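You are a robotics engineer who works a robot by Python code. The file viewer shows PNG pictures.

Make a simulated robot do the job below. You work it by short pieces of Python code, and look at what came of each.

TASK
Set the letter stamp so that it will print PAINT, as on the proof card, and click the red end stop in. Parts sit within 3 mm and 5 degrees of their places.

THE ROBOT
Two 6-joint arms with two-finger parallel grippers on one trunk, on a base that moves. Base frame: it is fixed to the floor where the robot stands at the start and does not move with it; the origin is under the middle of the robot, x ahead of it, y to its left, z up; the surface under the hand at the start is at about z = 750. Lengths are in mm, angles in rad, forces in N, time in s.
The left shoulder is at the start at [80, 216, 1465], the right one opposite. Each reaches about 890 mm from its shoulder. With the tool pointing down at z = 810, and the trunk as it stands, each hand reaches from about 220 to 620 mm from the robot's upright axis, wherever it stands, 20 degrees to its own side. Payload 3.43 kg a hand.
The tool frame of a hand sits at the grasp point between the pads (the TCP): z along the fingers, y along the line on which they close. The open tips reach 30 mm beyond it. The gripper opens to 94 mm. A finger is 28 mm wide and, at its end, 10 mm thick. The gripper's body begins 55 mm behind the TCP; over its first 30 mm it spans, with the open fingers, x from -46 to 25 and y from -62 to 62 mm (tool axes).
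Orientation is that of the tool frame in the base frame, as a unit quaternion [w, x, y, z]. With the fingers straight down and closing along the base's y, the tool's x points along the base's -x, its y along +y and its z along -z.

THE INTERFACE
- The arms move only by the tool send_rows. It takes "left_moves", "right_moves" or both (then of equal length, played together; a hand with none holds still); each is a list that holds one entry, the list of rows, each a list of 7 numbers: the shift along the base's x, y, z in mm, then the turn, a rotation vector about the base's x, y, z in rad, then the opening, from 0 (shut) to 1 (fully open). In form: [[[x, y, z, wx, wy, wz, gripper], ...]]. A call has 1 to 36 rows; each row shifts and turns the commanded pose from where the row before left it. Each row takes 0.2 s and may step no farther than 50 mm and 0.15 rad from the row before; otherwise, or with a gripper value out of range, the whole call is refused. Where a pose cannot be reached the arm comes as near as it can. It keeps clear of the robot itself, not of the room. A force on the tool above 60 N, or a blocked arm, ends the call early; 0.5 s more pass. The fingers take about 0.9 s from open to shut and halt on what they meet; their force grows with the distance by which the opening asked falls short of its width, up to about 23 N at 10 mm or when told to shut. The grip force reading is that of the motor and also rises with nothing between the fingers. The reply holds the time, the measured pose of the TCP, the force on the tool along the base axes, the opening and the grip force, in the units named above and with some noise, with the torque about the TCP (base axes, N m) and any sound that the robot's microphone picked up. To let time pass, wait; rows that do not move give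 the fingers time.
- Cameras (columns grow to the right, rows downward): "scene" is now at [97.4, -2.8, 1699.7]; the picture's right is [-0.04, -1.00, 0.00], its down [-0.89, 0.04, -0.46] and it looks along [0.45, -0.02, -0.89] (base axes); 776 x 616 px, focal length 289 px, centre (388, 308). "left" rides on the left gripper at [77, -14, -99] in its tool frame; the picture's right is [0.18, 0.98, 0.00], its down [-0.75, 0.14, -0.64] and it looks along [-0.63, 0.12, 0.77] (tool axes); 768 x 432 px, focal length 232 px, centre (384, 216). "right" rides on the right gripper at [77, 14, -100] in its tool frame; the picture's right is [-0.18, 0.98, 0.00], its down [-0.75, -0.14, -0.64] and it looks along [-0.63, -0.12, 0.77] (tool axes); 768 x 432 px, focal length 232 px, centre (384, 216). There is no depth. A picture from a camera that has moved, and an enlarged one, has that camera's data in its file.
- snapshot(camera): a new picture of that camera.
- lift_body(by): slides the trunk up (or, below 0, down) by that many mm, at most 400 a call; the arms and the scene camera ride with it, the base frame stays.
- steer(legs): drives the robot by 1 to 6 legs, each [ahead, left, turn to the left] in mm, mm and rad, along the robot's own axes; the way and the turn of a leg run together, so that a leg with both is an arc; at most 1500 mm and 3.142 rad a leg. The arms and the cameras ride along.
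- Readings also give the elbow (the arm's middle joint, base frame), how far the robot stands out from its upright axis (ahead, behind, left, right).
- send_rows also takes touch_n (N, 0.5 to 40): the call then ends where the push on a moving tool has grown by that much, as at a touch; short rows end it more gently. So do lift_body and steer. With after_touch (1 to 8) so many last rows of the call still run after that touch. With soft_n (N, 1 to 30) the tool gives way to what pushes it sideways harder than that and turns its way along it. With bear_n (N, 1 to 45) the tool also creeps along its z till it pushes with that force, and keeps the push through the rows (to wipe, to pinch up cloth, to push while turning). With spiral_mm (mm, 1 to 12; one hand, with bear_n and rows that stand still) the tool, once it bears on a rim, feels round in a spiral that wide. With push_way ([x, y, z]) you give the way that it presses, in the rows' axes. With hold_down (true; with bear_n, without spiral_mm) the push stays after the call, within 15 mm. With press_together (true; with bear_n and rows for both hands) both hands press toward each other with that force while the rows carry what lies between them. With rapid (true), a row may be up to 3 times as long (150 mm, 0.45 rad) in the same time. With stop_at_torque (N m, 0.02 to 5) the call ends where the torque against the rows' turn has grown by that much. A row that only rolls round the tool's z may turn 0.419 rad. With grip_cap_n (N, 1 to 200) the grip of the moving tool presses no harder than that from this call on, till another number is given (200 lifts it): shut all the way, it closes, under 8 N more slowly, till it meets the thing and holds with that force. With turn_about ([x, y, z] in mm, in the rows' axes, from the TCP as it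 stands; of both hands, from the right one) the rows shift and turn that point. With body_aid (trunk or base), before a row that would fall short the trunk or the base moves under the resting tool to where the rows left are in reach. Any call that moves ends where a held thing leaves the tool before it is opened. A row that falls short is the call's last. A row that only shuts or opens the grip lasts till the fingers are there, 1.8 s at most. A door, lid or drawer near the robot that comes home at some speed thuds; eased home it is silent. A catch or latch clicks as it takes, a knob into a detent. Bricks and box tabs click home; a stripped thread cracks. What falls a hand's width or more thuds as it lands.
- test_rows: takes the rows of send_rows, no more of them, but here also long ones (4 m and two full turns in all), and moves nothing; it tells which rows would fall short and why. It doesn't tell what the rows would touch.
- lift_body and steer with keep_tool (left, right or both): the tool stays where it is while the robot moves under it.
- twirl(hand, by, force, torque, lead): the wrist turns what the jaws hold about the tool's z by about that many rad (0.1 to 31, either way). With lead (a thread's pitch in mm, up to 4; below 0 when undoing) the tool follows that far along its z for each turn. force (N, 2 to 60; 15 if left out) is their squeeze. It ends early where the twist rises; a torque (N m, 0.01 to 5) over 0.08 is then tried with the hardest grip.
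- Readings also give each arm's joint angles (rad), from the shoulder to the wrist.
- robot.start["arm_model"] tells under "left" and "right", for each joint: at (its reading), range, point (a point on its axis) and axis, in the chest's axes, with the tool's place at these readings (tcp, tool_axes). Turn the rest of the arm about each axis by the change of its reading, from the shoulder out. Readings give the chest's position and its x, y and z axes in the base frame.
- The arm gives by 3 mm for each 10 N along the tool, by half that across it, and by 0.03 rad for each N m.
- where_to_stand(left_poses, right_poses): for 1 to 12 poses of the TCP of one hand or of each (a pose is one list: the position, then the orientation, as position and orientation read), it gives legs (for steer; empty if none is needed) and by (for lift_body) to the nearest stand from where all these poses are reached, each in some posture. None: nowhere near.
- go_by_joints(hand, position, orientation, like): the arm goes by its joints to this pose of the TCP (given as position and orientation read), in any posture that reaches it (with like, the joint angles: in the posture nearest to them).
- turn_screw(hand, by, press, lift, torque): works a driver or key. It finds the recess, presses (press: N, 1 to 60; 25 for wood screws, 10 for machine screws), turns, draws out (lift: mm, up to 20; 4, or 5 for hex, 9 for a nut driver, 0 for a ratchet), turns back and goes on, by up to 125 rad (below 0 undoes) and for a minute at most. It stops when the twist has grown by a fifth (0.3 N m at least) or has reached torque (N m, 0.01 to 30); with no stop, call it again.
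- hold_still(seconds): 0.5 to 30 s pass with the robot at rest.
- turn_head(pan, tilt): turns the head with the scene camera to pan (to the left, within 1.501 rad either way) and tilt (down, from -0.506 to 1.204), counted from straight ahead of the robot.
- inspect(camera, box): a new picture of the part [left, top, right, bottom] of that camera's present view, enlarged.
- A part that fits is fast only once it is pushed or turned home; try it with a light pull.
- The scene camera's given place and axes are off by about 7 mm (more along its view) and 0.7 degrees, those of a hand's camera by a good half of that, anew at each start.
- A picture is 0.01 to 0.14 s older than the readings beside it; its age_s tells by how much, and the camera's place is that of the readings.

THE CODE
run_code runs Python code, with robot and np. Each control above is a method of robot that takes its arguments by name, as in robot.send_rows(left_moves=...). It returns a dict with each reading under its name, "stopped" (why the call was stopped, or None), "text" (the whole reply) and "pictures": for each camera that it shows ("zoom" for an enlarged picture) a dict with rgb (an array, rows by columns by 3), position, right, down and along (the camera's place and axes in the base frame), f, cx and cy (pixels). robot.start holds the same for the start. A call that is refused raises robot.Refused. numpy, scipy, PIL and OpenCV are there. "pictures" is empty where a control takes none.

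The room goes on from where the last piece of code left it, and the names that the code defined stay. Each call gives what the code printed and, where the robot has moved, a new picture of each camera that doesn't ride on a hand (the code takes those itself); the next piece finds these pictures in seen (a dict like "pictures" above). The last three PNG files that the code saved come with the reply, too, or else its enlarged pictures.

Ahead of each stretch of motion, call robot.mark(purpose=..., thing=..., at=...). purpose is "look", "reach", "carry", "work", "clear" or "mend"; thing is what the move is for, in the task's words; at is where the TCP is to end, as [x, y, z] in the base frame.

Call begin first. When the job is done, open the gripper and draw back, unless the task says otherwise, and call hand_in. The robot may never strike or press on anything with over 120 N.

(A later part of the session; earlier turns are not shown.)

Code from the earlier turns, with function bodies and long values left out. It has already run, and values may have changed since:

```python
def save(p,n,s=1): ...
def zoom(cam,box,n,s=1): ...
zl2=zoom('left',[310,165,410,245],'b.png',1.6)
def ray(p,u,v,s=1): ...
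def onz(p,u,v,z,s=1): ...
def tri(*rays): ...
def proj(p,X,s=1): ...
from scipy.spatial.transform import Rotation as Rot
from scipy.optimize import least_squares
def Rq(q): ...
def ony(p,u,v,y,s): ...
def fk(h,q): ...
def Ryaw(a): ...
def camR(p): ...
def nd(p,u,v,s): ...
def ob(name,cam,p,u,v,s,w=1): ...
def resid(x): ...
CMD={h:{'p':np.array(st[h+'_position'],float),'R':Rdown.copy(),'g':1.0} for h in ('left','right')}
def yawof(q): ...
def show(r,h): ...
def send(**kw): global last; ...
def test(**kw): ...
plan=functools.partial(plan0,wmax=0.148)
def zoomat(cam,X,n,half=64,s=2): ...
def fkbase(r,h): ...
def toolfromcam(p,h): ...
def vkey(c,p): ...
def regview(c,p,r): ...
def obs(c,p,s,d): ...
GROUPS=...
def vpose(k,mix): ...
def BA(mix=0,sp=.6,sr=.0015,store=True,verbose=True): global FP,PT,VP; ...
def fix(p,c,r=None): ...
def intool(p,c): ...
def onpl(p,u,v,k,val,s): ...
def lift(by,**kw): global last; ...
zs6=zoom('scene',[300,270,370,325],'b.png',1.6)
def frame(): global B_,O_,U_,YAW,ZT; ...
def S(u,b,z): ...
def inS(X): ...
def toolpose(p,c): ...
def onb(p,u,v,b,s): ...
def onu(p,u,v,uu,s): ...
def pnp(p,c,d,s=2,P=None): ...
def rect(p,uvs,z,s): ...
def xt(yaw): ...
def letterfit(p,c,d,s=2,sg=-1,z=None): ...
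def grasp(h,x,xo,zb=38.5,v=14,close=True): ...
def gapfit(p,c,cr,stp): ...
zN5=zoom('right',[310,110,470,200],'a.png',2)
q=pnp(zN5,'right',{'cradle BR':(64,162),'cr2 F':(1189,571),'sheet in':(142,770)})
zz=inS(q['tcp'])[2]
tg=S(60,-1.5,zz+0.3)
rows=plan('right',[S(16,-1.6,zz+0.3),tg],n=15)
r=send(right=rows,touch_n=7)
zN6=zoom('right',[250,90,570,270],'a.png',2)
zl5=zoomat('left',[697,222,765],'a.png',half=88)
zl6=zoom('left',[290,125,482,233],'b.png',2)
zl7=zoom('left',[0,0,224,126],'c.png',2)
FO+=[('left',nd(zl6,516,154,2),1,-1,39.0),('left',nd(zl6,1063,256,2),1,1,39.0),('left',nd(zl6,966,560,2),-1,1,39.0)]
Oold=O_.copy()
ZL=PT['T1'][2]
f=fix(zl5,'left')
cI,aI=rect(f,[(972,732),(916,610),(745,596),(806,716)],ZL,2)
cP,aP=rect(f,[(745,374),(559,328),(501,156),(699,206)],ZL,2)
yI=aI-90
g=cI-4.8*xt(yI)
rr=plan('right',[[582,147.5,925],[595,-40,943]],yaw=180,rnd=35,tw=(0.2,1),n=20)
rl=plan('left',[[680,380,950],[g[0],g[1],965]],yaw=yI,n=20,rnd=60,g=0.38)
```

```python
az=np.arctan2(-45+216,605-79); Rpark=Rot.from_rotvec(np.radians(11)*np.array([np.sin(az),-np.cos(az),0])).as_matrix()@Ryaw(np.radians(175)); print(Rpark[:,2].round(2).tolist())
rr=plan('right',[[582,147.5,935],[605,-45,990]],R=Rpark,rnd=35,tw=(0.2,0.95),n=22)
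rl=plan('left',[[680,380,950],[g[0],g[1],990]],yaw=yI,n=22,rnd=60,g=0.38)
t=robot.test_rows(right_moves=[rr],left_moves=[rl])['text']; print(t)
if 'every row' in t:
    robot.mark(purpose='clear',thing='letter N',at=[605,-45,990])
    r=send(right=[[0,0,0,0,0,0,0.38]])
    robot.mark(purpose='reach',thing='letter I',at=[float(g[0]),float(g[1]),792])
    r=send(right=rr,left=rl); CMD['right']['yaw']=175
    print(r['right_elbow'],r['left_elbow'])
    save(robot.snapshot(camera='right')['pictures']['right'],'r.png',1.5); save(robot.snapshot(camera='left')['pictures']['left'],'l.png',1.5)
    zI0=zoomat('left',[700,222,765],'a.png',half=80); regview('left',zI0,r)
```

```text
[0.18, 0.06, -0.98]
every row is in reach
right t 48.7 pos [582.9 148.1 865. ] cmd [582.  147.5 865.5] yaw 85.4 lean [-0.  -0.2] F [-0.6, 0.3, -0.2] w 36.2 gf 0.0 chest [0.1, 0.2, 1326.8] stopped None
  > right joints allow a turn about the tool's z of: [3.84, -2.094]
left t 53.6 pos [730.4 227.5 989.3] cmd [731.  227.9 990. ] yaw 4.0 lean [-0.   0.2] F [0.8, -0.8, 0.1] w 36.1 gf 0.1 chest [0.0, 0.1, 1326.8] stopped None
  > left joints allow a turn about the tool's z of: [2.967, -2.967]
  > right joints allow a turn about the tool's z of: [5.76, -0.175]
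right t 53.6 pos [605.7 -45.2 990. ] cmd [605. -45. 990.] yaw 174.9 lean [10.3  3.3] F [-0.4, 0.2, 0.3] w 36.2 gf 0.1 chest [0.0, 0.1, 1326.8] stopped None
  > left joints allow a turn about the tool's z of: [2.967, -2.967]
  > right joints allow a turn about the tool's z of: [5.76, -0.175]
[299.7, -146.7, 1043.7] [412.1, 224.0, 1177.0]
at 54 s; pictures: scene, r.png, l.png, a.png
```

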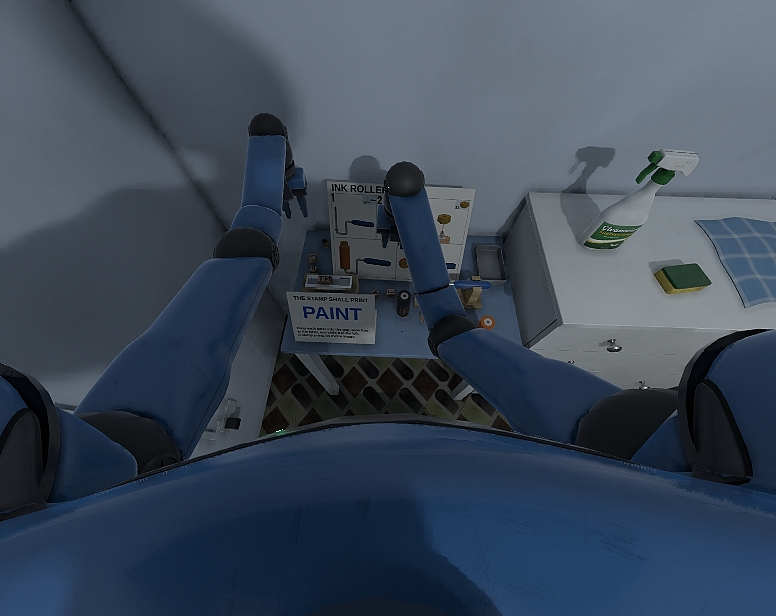

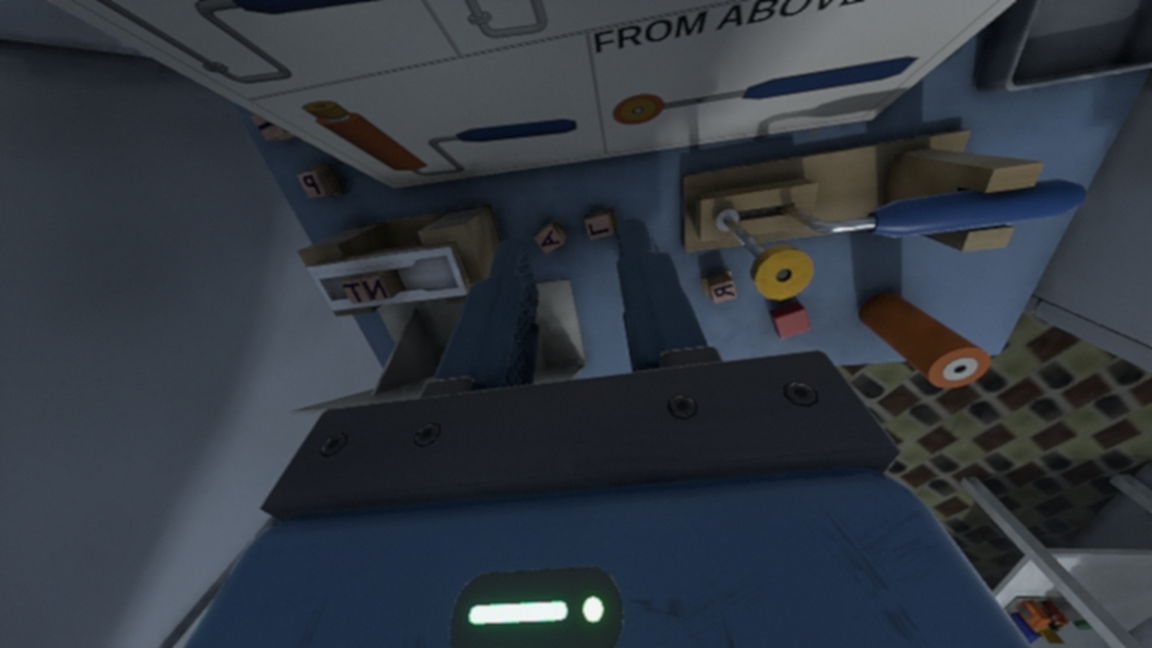

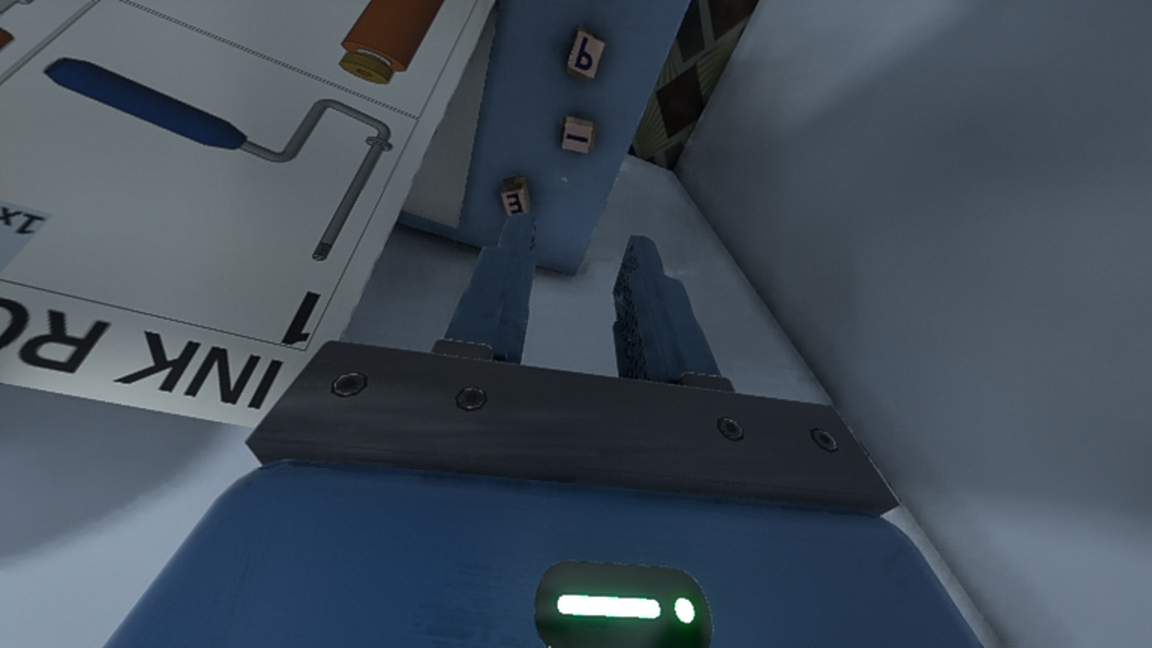

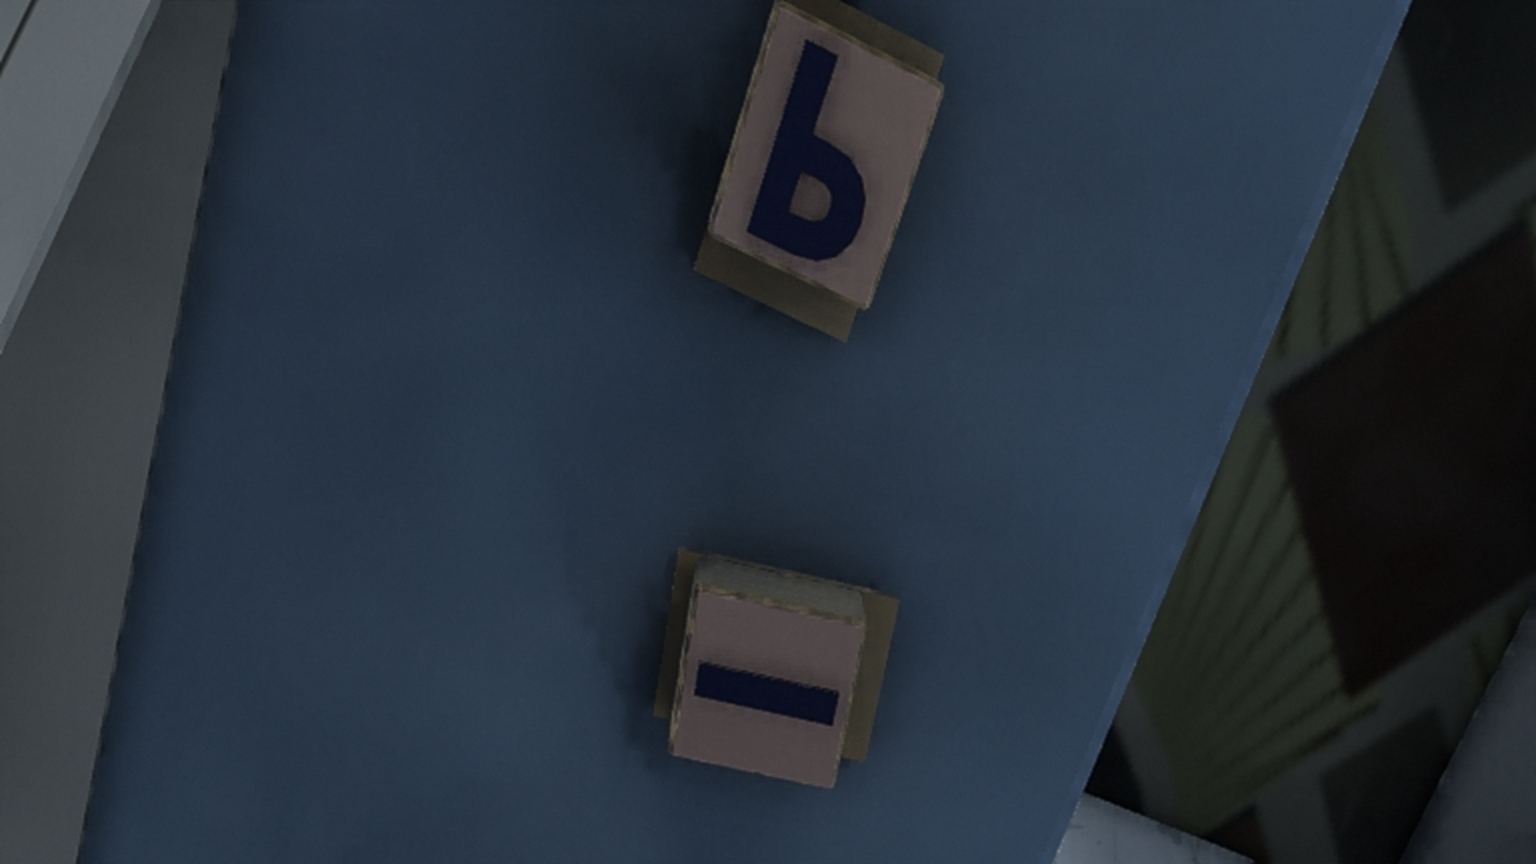

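```python
def ik(h,p,R,chest):
    q0=np.array(last[h+'_joint angles']); idx=[0,1,3,4,5,6]
    def res(x):
        q=q0.copy(); q[idx]=x; a,Ra,_=fk(h,q); return np.r_[a+chest-p,300*Rot.from_matrix(Ra@R.T).as_rotvec()]
    so=least_squares(res,q0[idx]); q=q0.copy(); q[idx]=so.x; return q,np.array(fk(h,q)[2])+chest,np.abs(so.fun).max()
for ch in (1179,1190,1200):
    q,pts,e=ik('left',np.array([731,228,792]),Ryaw(np.radians(4)),np.array([0,0,ch])); print(ch,q.round(2).tolist(),pts[3:6],e)
for ch in (1300,1320):
    q,pts,e=ik('left',np.array([673,215,792]),Ryaw(np.radians(-96)),np.array([0,0,ch])); print(ch,q.round(2).tolist(),pts[3:6],e)
print(np.array(fk('left',last['left_joint angles'])[2])[3:6]+last['chest position'])
zR0=zoomat('right',[430,-208,765],'a.png',half=64); regview('right',zR0,last)
zs9=zoom('scene',[160,100,400,290],'b.png',1.5); regview('scene',zs9,last)
zA2=zoomat('right',[570,0,765],'c.png',half=80)
```

```text
1179 [0.02, 1.06, 0.0, 0.51, -0.0, -1.57, 0.05] [[ 413.5  221.9 1033.5]
 [ 515.1  223.9  996.7]
 [ 731.   228.   997. ]] 2.2737367544323206e-13
1190 [0.02, 1.07, 0.0, 0.45, -0.0, -1.52, 0.05] [[ 415.8  222.  1049.9]
 [ 515.4  223.9 1007.9]
 [ 731.   228.   997. ]] 1.5688783605583012e-11
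1200 [0.02, 1.1, 0.0, 0.35, -0.0, -1.46, 0.05] [[ 419.8  222.  1070.1]
 [ 516.6  223.9 1021.7]
 [ 731.   228.   997. ]] 9.805044276403495e-13
1300 [-0.0, 0.78, 0.0, 0.67, 0.0, -1.46, -1.67] [[ 361.6  215.3 1069.6]
 [ 458.4  215.2 1021.4]
 [ 673.   215.   997. ]] 2.2737367544323206e-13
1320 [-0.0, 0.82, 0.0, 0.53, 0.0, -1.35, -1.67] [[ 370.7  215.3 1101.2]
 [ 462.1  215.2 1043.3]
 [ 673.   215.   997. ]] 1.5916157281026244e-12
[[ 411.7  221.  1177.2]
 [ 518.1  222.8 1158.2]
 [ 730.8  226.2 1195.3]]
at 54 s; pictures: a.png, b.png, c.png
```

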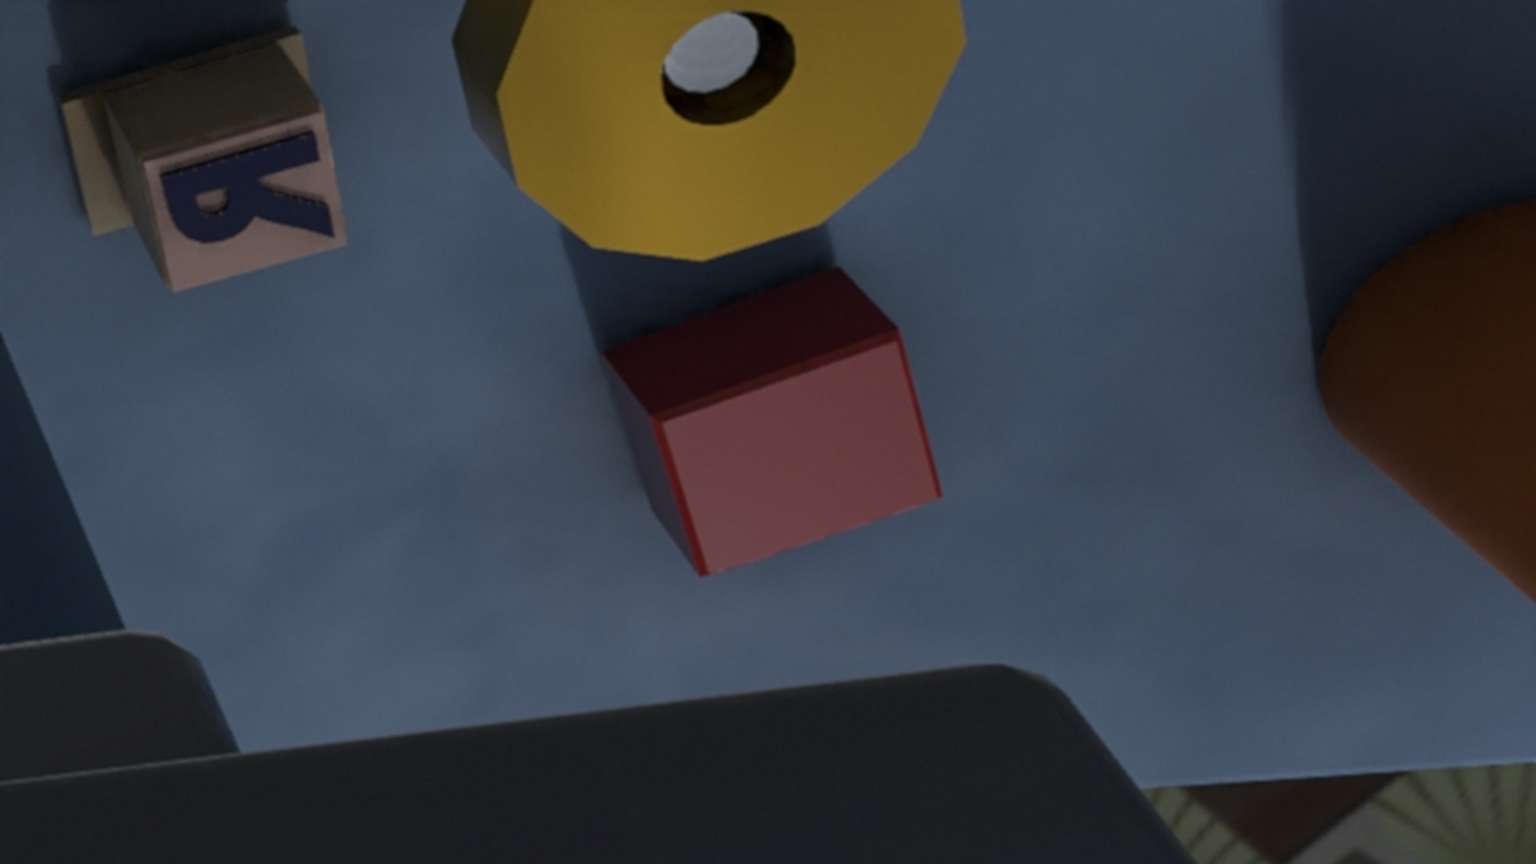

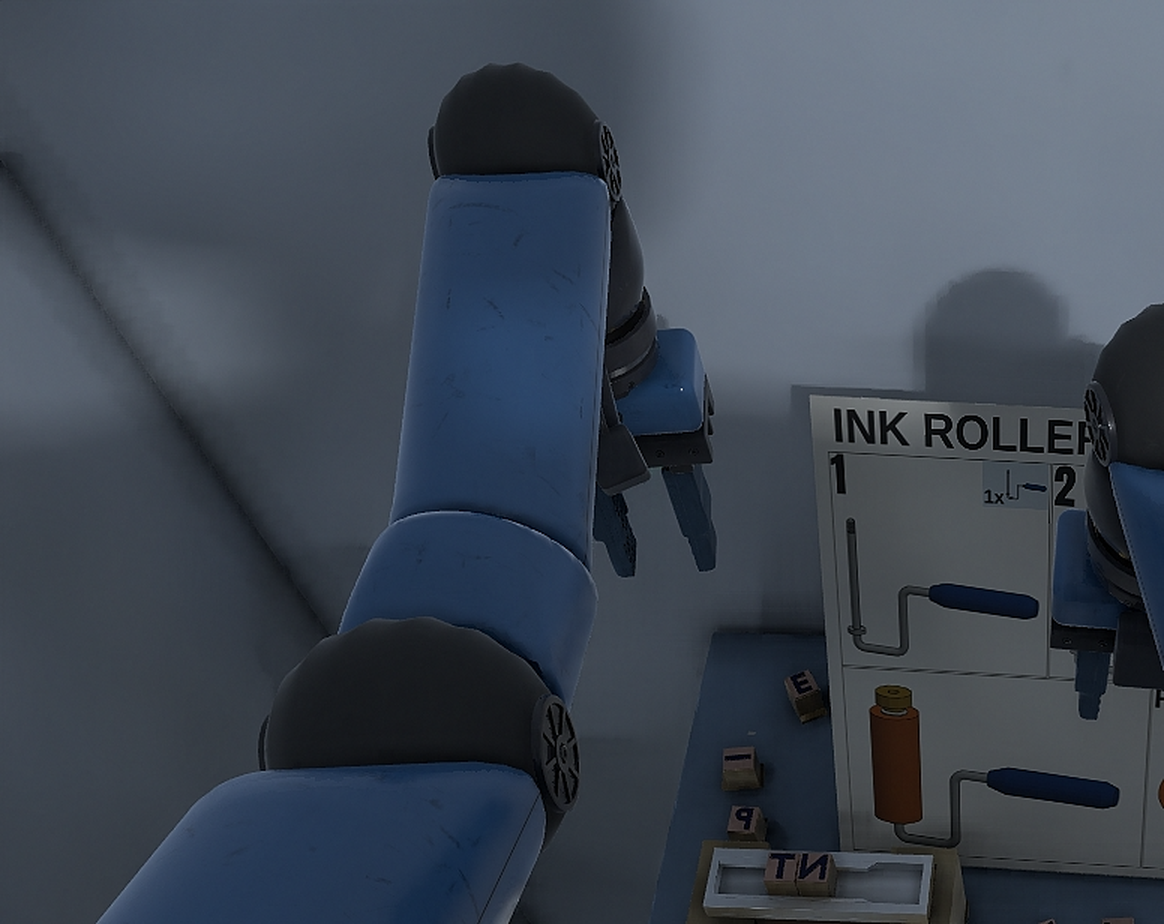

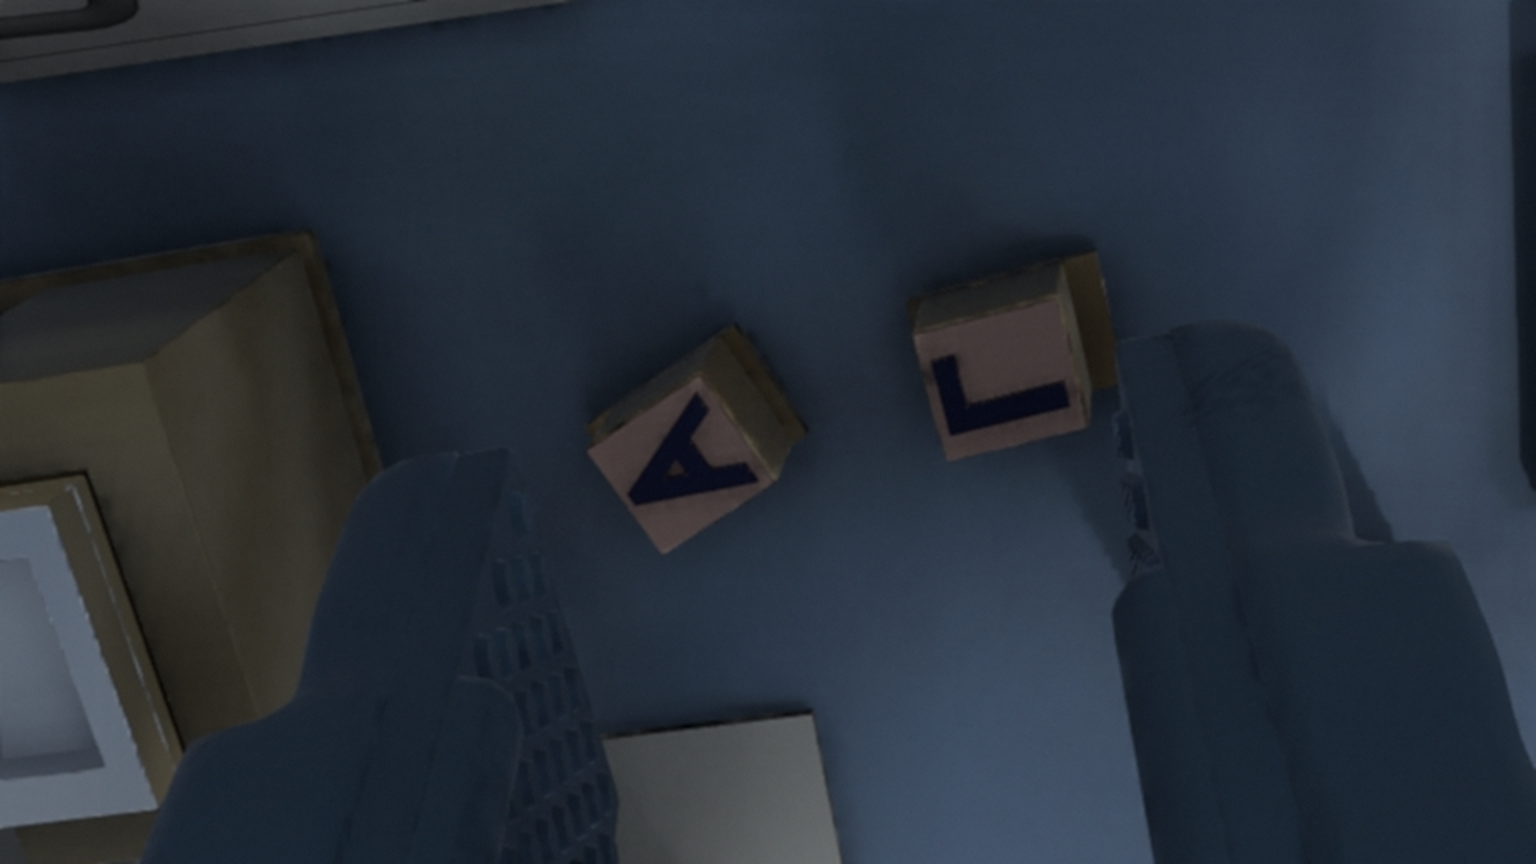

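```python
r=lift(-137)
zI1=zoomat('left',cI,'a.png',half=64); regview('left',zI1,r)
```

```text
left t 55.8 pos [731.5 228.2 853. ] cmd [731.  227.9 853. ] yaw 4.0 lean [-0.   0.2] F [-0.4, 0.0, -0.6] w 36.1 gf 0.0 chest [-0.2, -0.4, 1191.0] stopped None
right t 55.8 pos [604.9 -43.9 853.4] cmd [605. -45. 853.] yaw 174.8 lean [10.3  3.4] F [0.0, 0.3, -0.5] w 36.2 gf 0.0 chest [-0.2, -0.4, 1191.0] stopped None
at 56 s; pictures: scene, a.png
```

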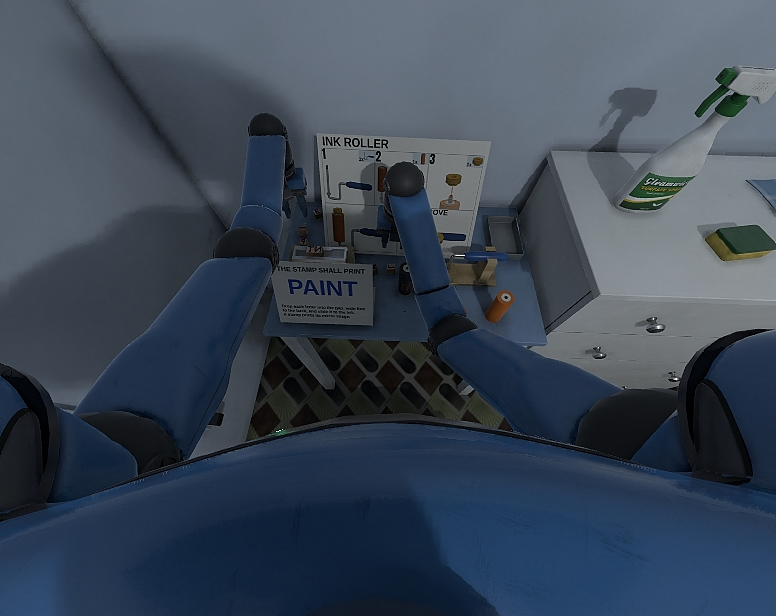

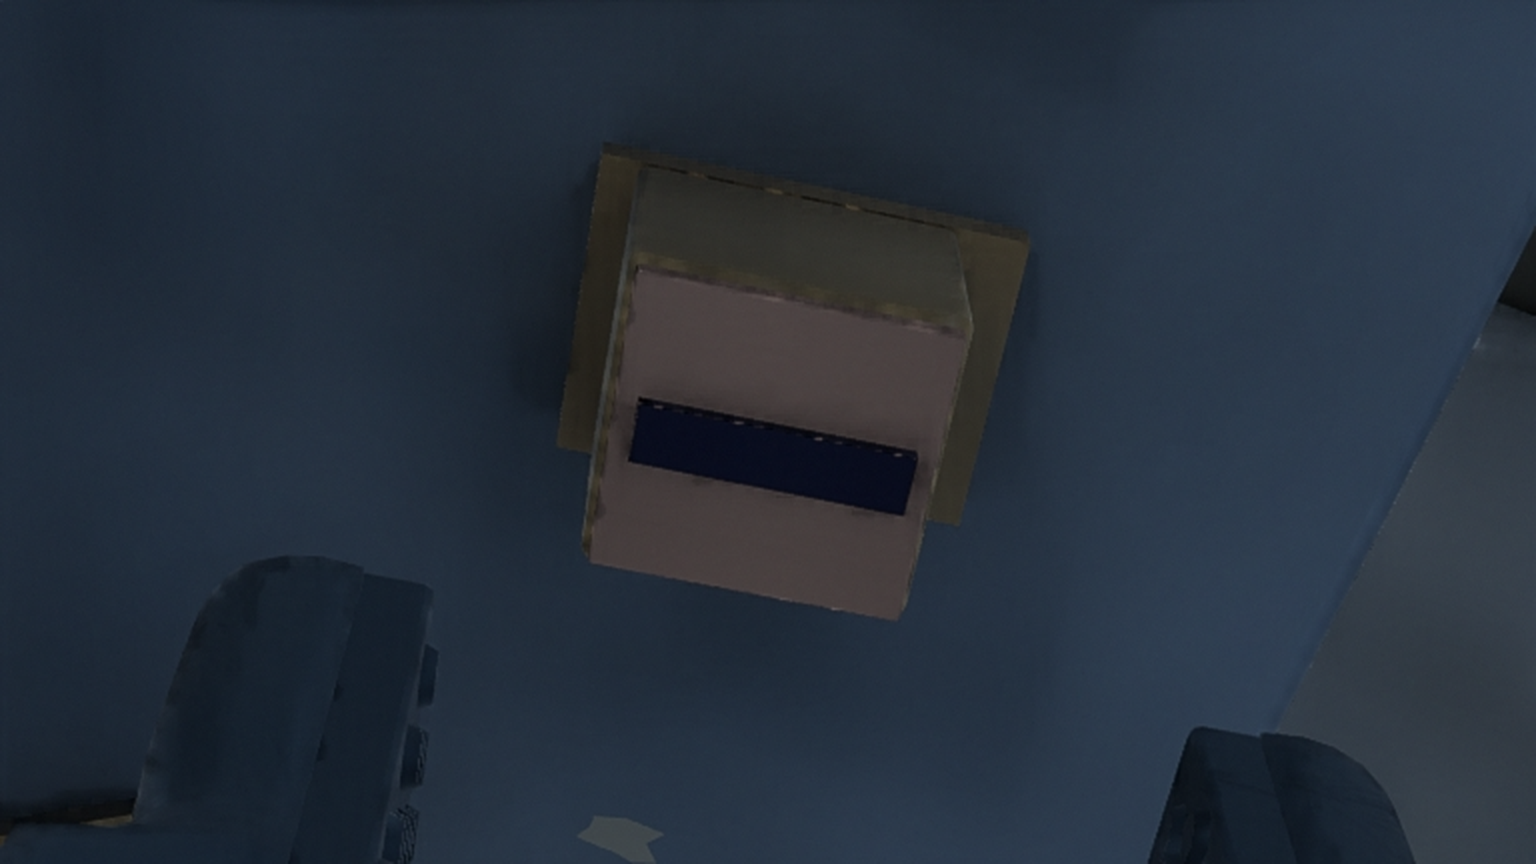

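```python
obs('left',zI1,2,{'I top':(898,620),'I2':(964,337),'I3':(637,269),'I4':(590,563),'I foot':(1030,241)})
obs('left',zI0,2,{'I top':(833,788),'I2':(863,623),'I3':(699,589),'I4':(672,756),'I foot':(900,599),'P top BL':(865,306),'P top BR':(714,233),'P top FL':(940,89),'P top FR':(782,6)})
BA(1); frame(); print(O_,PT['I top'])
dI={'rwa':(898,620),'rwc':(964,337),'rnc':(637,269),'rna':(590,563),'fwc':(1030,241),'fwa':(960,526),'fna':(556,446),'fnc':(601,154)}
x=letterfit(zI1,'left',dI,sg=1)
tp,_=toolpose(zI1,'left'); print(tp,tp[2]-PT['I top'][2]+21.8)
```

```text
mix 1 cost 53.7 finger [13.4 30.   0.8  0.5]
  scene [  1.3  -2.4 -14. ] [0.55, 0.26, 0.01]
  left [-1.4  3.4  5.9] [-0.24, 0.25, -0.25]
  right [0. 2. 5.] [-0.35, 0.35, -0.1]
 bad []
[578.5  87.9 829. ] [735.1 238.8 772.9]
letter in tool [  5.6  -0.5 100. ] turn -0.0 res 1.5
[731.1 228.  853. ] 101.94081644568318
at 56 s; pictures: none, as the robot has not moved
```

```python
x=letterfit(zI1,'left',dI,sg=1,z=101)
r=grasp('left',x,5.2,zb=39)
zI2=zoom('left',[300,130,460,220],'a.png',2); regview('left',zI2,r)
```

```text
letter in tool [  5.3  -0.4 100.8] turn -0.0 res 1.4
left t 58.0 pos [729.8 227.8 790.6] cmd [731.  227.5 791.2] yaw 4.0 lean [-0.   0.2] F [-0.2, -1.7, 0.3] w 21.0 gf 23.2 chest [0.2, -0.4, 1191.0] stopped None
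  > left joints allow a turn about the tool's z of: [2.967, -2.967]
at 58 s; pictures: scene, a.png
```

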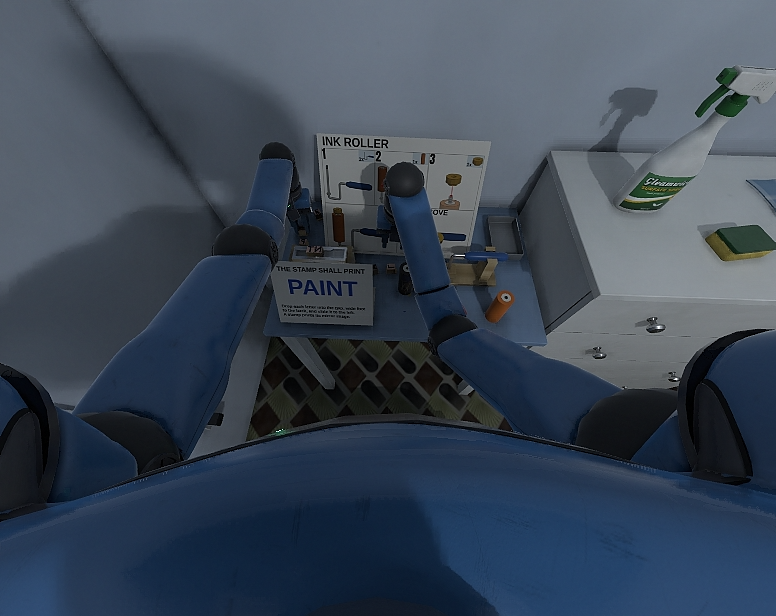

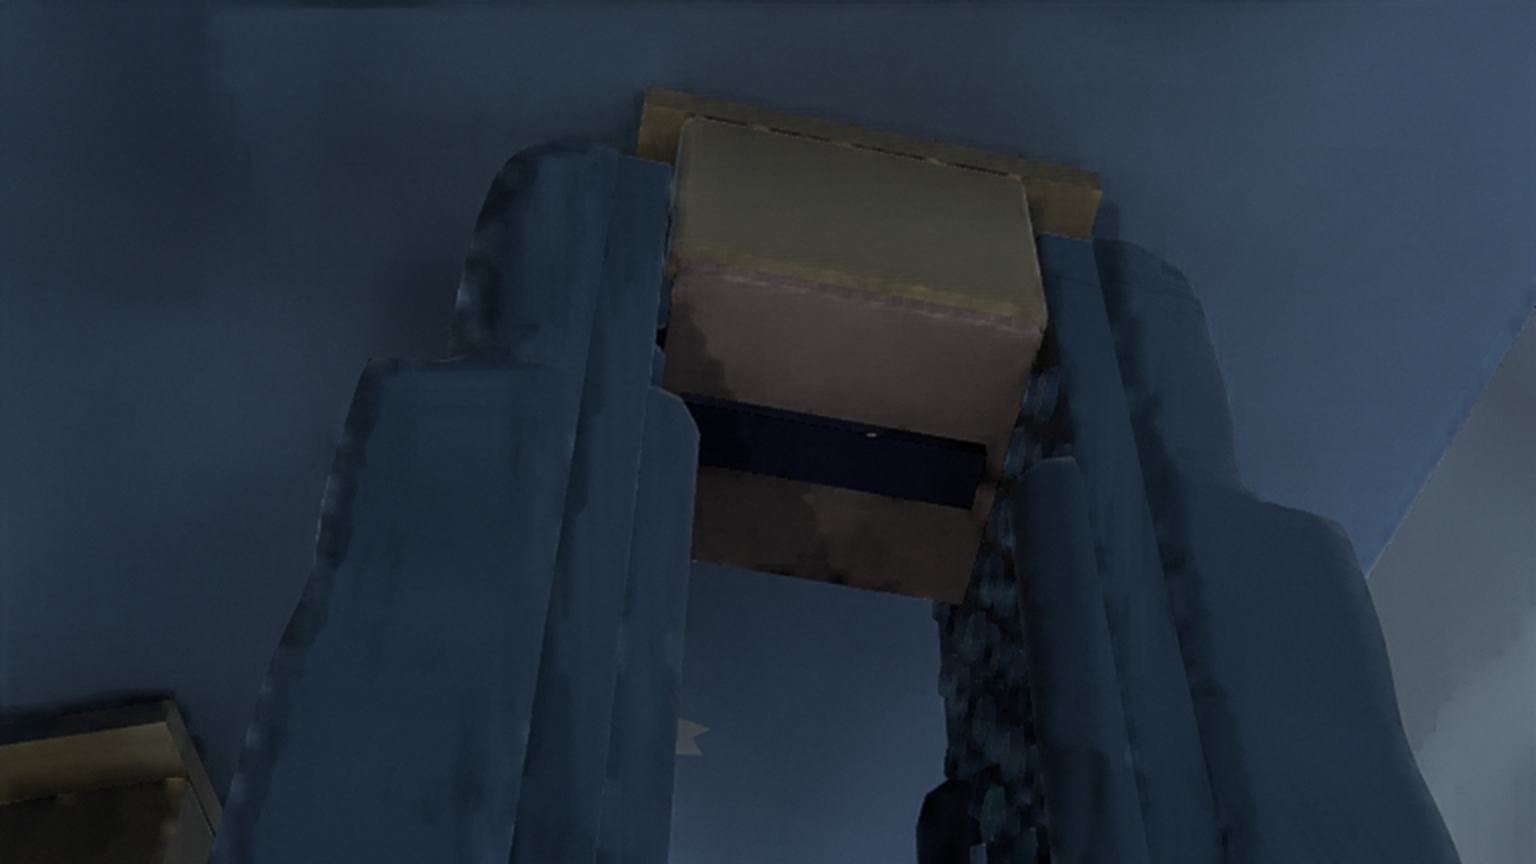

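```python
xI=letterfit(zI2,'left',{'rwa':(961,604),'rwc':(1038,335),'rnc':(677,276),'fwc':(1102,190),'fnc':(642,105),'bnc':(645,89),'bwc':(1099,173)},sg=1)
tg=S(15.5-xI[0],-1.6,43)
robot.mark(purpose='carry',thing='letter I',at=S(15.5-xI[0],-1.6,35).tolist())
r=lift(131)
rows=plan('left',[[640,190,915],tg+[4,0,33],tg],yaw=-94.6,rnd=30,tw=(0,0.85)); print(len(rows))
t=robot.test_rows(left_moves=[rows])['text']; print(t)
print(np.array([inS(p) for p in CMD['left']['p']+np.cumsum(np.array(rows)[:,:3],0)]).round())
```

```text
letter in tool [ 5.2 -0.3 37.4] turn -0.4 res 3.4
left t 60.2 pos [732.1 227.2 921. ] cmd [731.  227.5 922.2] yaw 4.0 lean [-0.   0.2] F [0.5, 0.9, -0.7] w 21.0 gf 23.0 chest [0.5, 0.1, 1321.8] stopped None
right t 60.2 pos [607.1 -44.3 980.9] cmd [605. -45. 984.] yaw 174.8 lean [10.2  3.3] F [-0.1, 0.1, 0.4] w 36.2 gf 0.1 chest [0.5, 0.1, 1321.8] stopped None
19
every row is in reach
[[151. 139.  93.]
 [148. 135.  93.]
 [144. 127.  92.]
 [139. 116.  91.]
 [132. 102.  90.]
 [125.  88.  89.]
 [117.  73.  88.]
 [107.  60.  86.]
 [ 95.  49.  85.]
 [ 82.  40.  83.]
 [ 67.  32.  82.]
 [ 53.  25.  80.]
 [ 38.  17.  79.]
 [ 24.   9.  77.]
 [ 13.   3.  70.]
 [ 10.   0.  58.]
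 [ 10.  -1.  50.]
 [ 10.  -1.  45.]
 [ 10.  -2.  43.]]
at 60 s; pictures: scene
```

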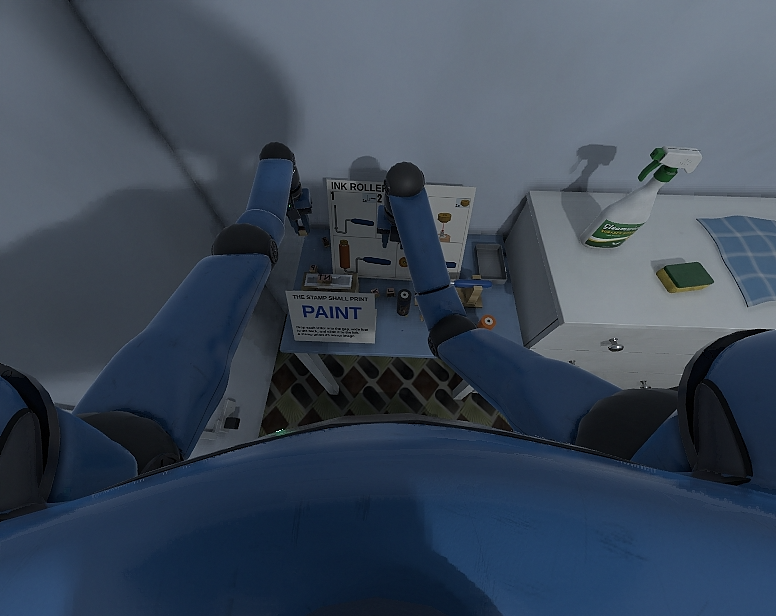

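```python
r=send(left=rows)
zI3=zoom('left',[268,84,492,210],'a.png',2); regview('left',zI3,r)
zI4=zoom('left',[160,20,608,272],'b.png',2)
```

```text
left t 64.2 pos [578.5  96.8 872.6] cmd [577.7  98.3 872. ] yaw -94.6 lean [0.  0.2] F [0.5, -0.4, 0.4] w 21.0 gf 22.9 chest [0.0, -0.0, 1321.8] stopped None
  > left joints allow a turn about the tool's z of: [1.571, -4.363]
at 64 s; pictures: scene, a.png, b.png
```

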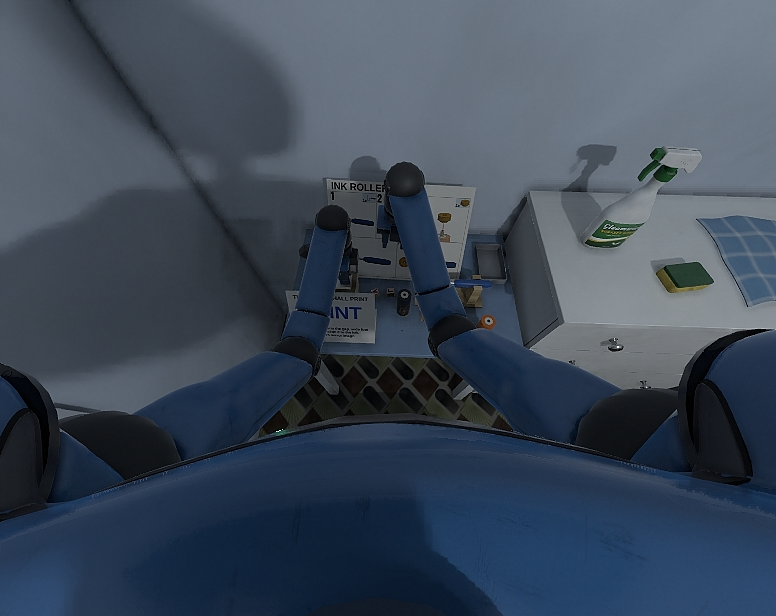

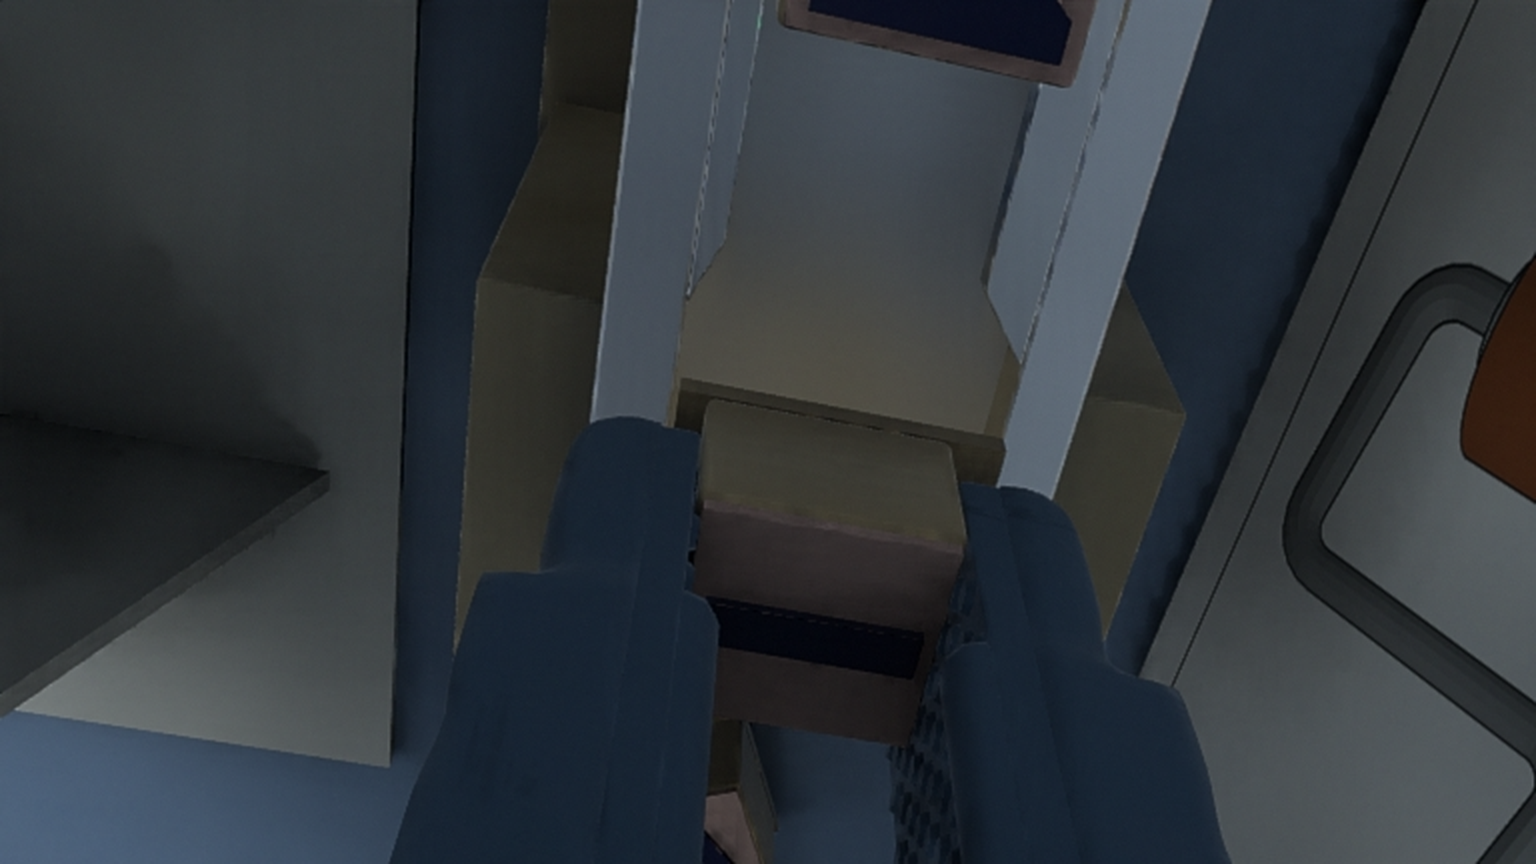

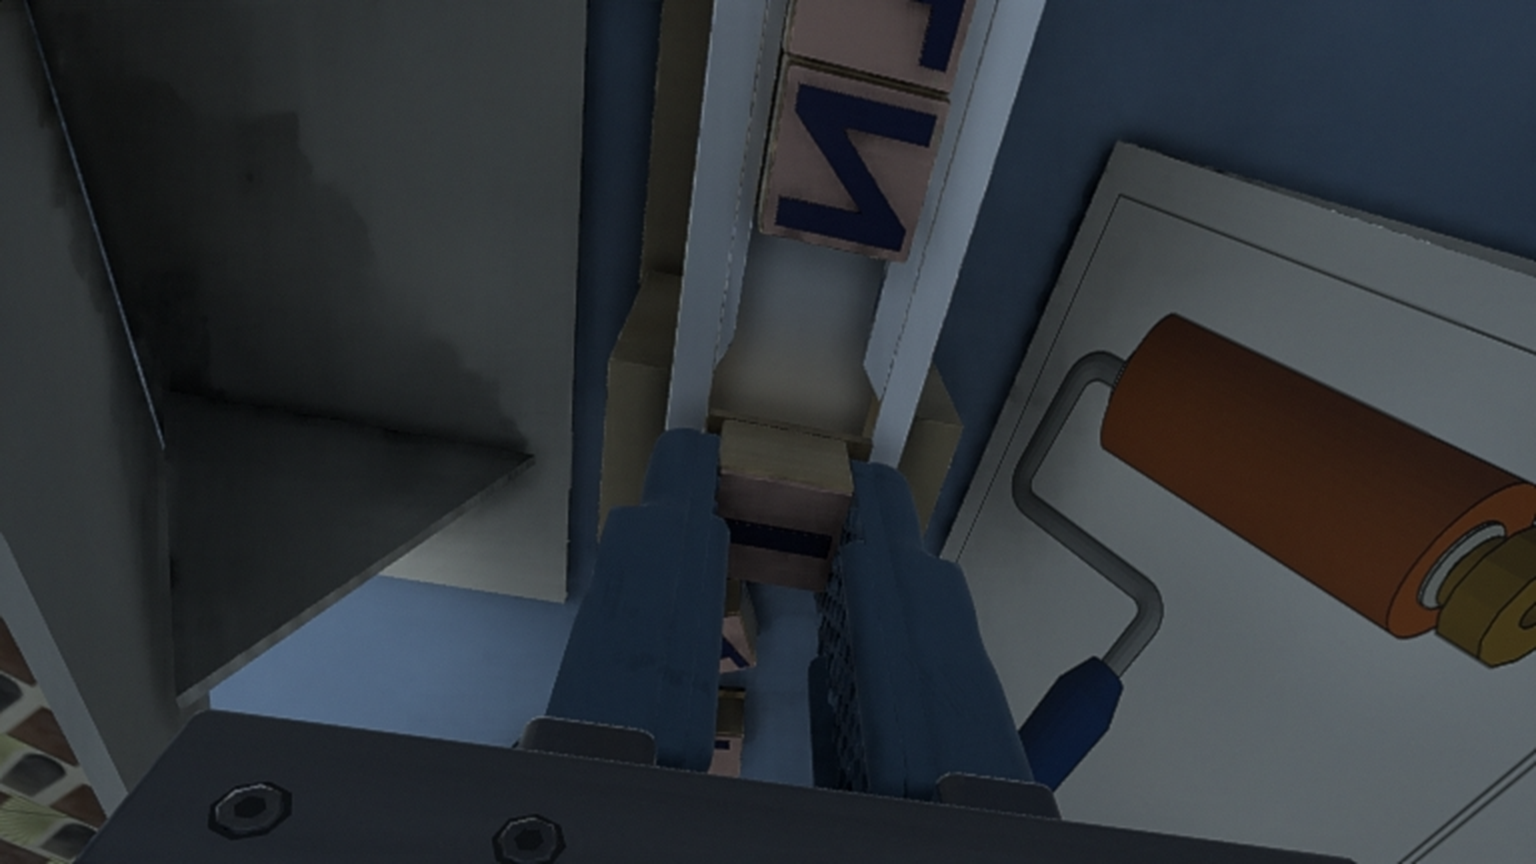

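```python
q=pnp(zI4,'left',{'cr2 F':(609,359),'cr2 B':(963,426),'sheet in':(1120,194),'sheet BL':(1117,141)})
def same(q,p): o=dict(q); o.update({k:p[k] for k in ('f','cx','cy','rgb')}); return o
q3=same(q,zI3)
for uv in [(688,297),(673,420),(1022,366),(1000,480),(726,243),(988,287),(637,0),(592,420),(1213,0),(1056,495)]: print(inS(onz(q3,*uv,ZT,2)))
for uv in [(681,378),(1003,438)]: print('foot',inS(onz(q3,*uv,q['tcp'][2]-38.3,2)))
```

```text
pnp tcp [577.9  98.4 872.8] S [10.5 -1.4 43.8] res 1.3
[ 30.7 -15.3   0. ]
[ 19.3 -15.    0. ]
[30.3 15.2  0. ]
[19.3 16.2  0. ]
[ 35.8 -12.8   0. ]
[36.5 10.3  0. ]
[ 52.7 -22.6   0. ]
[ 17.9 -22.4   0. ]
[61.3 21.7  0. ]
[18.8 21.8  0. ]
foot [ 25.6 -14.9   5.5]
foot [25.6 14.1  5.5]
at 64 s; pictures: none, as the robot has not moved
```

```python
d=0.1*B_
rows=[[d[0],d[1],-2,0,0,0,0],[0,0,-2,0,0,0,0]]+[[0,0,-1,0,0,0,0]]*10
r=send(left=rows,touch_n=4); print(inS(r['left_position']))
zI5=zoom('left',[160,20,608,272],'b.png',2); regview('left',zI5,r)
```

```text
left t 66.9 pos [576.6  97.6 862.4] cmd [577.8  98.3 858. ] yaw -94.6 lean [0.1 0.2] F [0.7, -0.4, 0.9] w 21.0 gf 23.2 chest [-0.3, 0.4, 1320.4] stopped stopped in row 11 (left hand): the force on the tool changed by as much as was asked; the commanded pose now lies on the row's line, as far along as the tool got
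  > left joints allow a turn about the tool's z of: [1.571, -4.363]
  > stopped in row 11 (left hand): the force on the tool changed by as much as was asked; the commanded pose now lies on the row's line, as far along as the tool got
[ 9.5 -2.7 33.4]
at 67 s; pictures: scene, b.png
```

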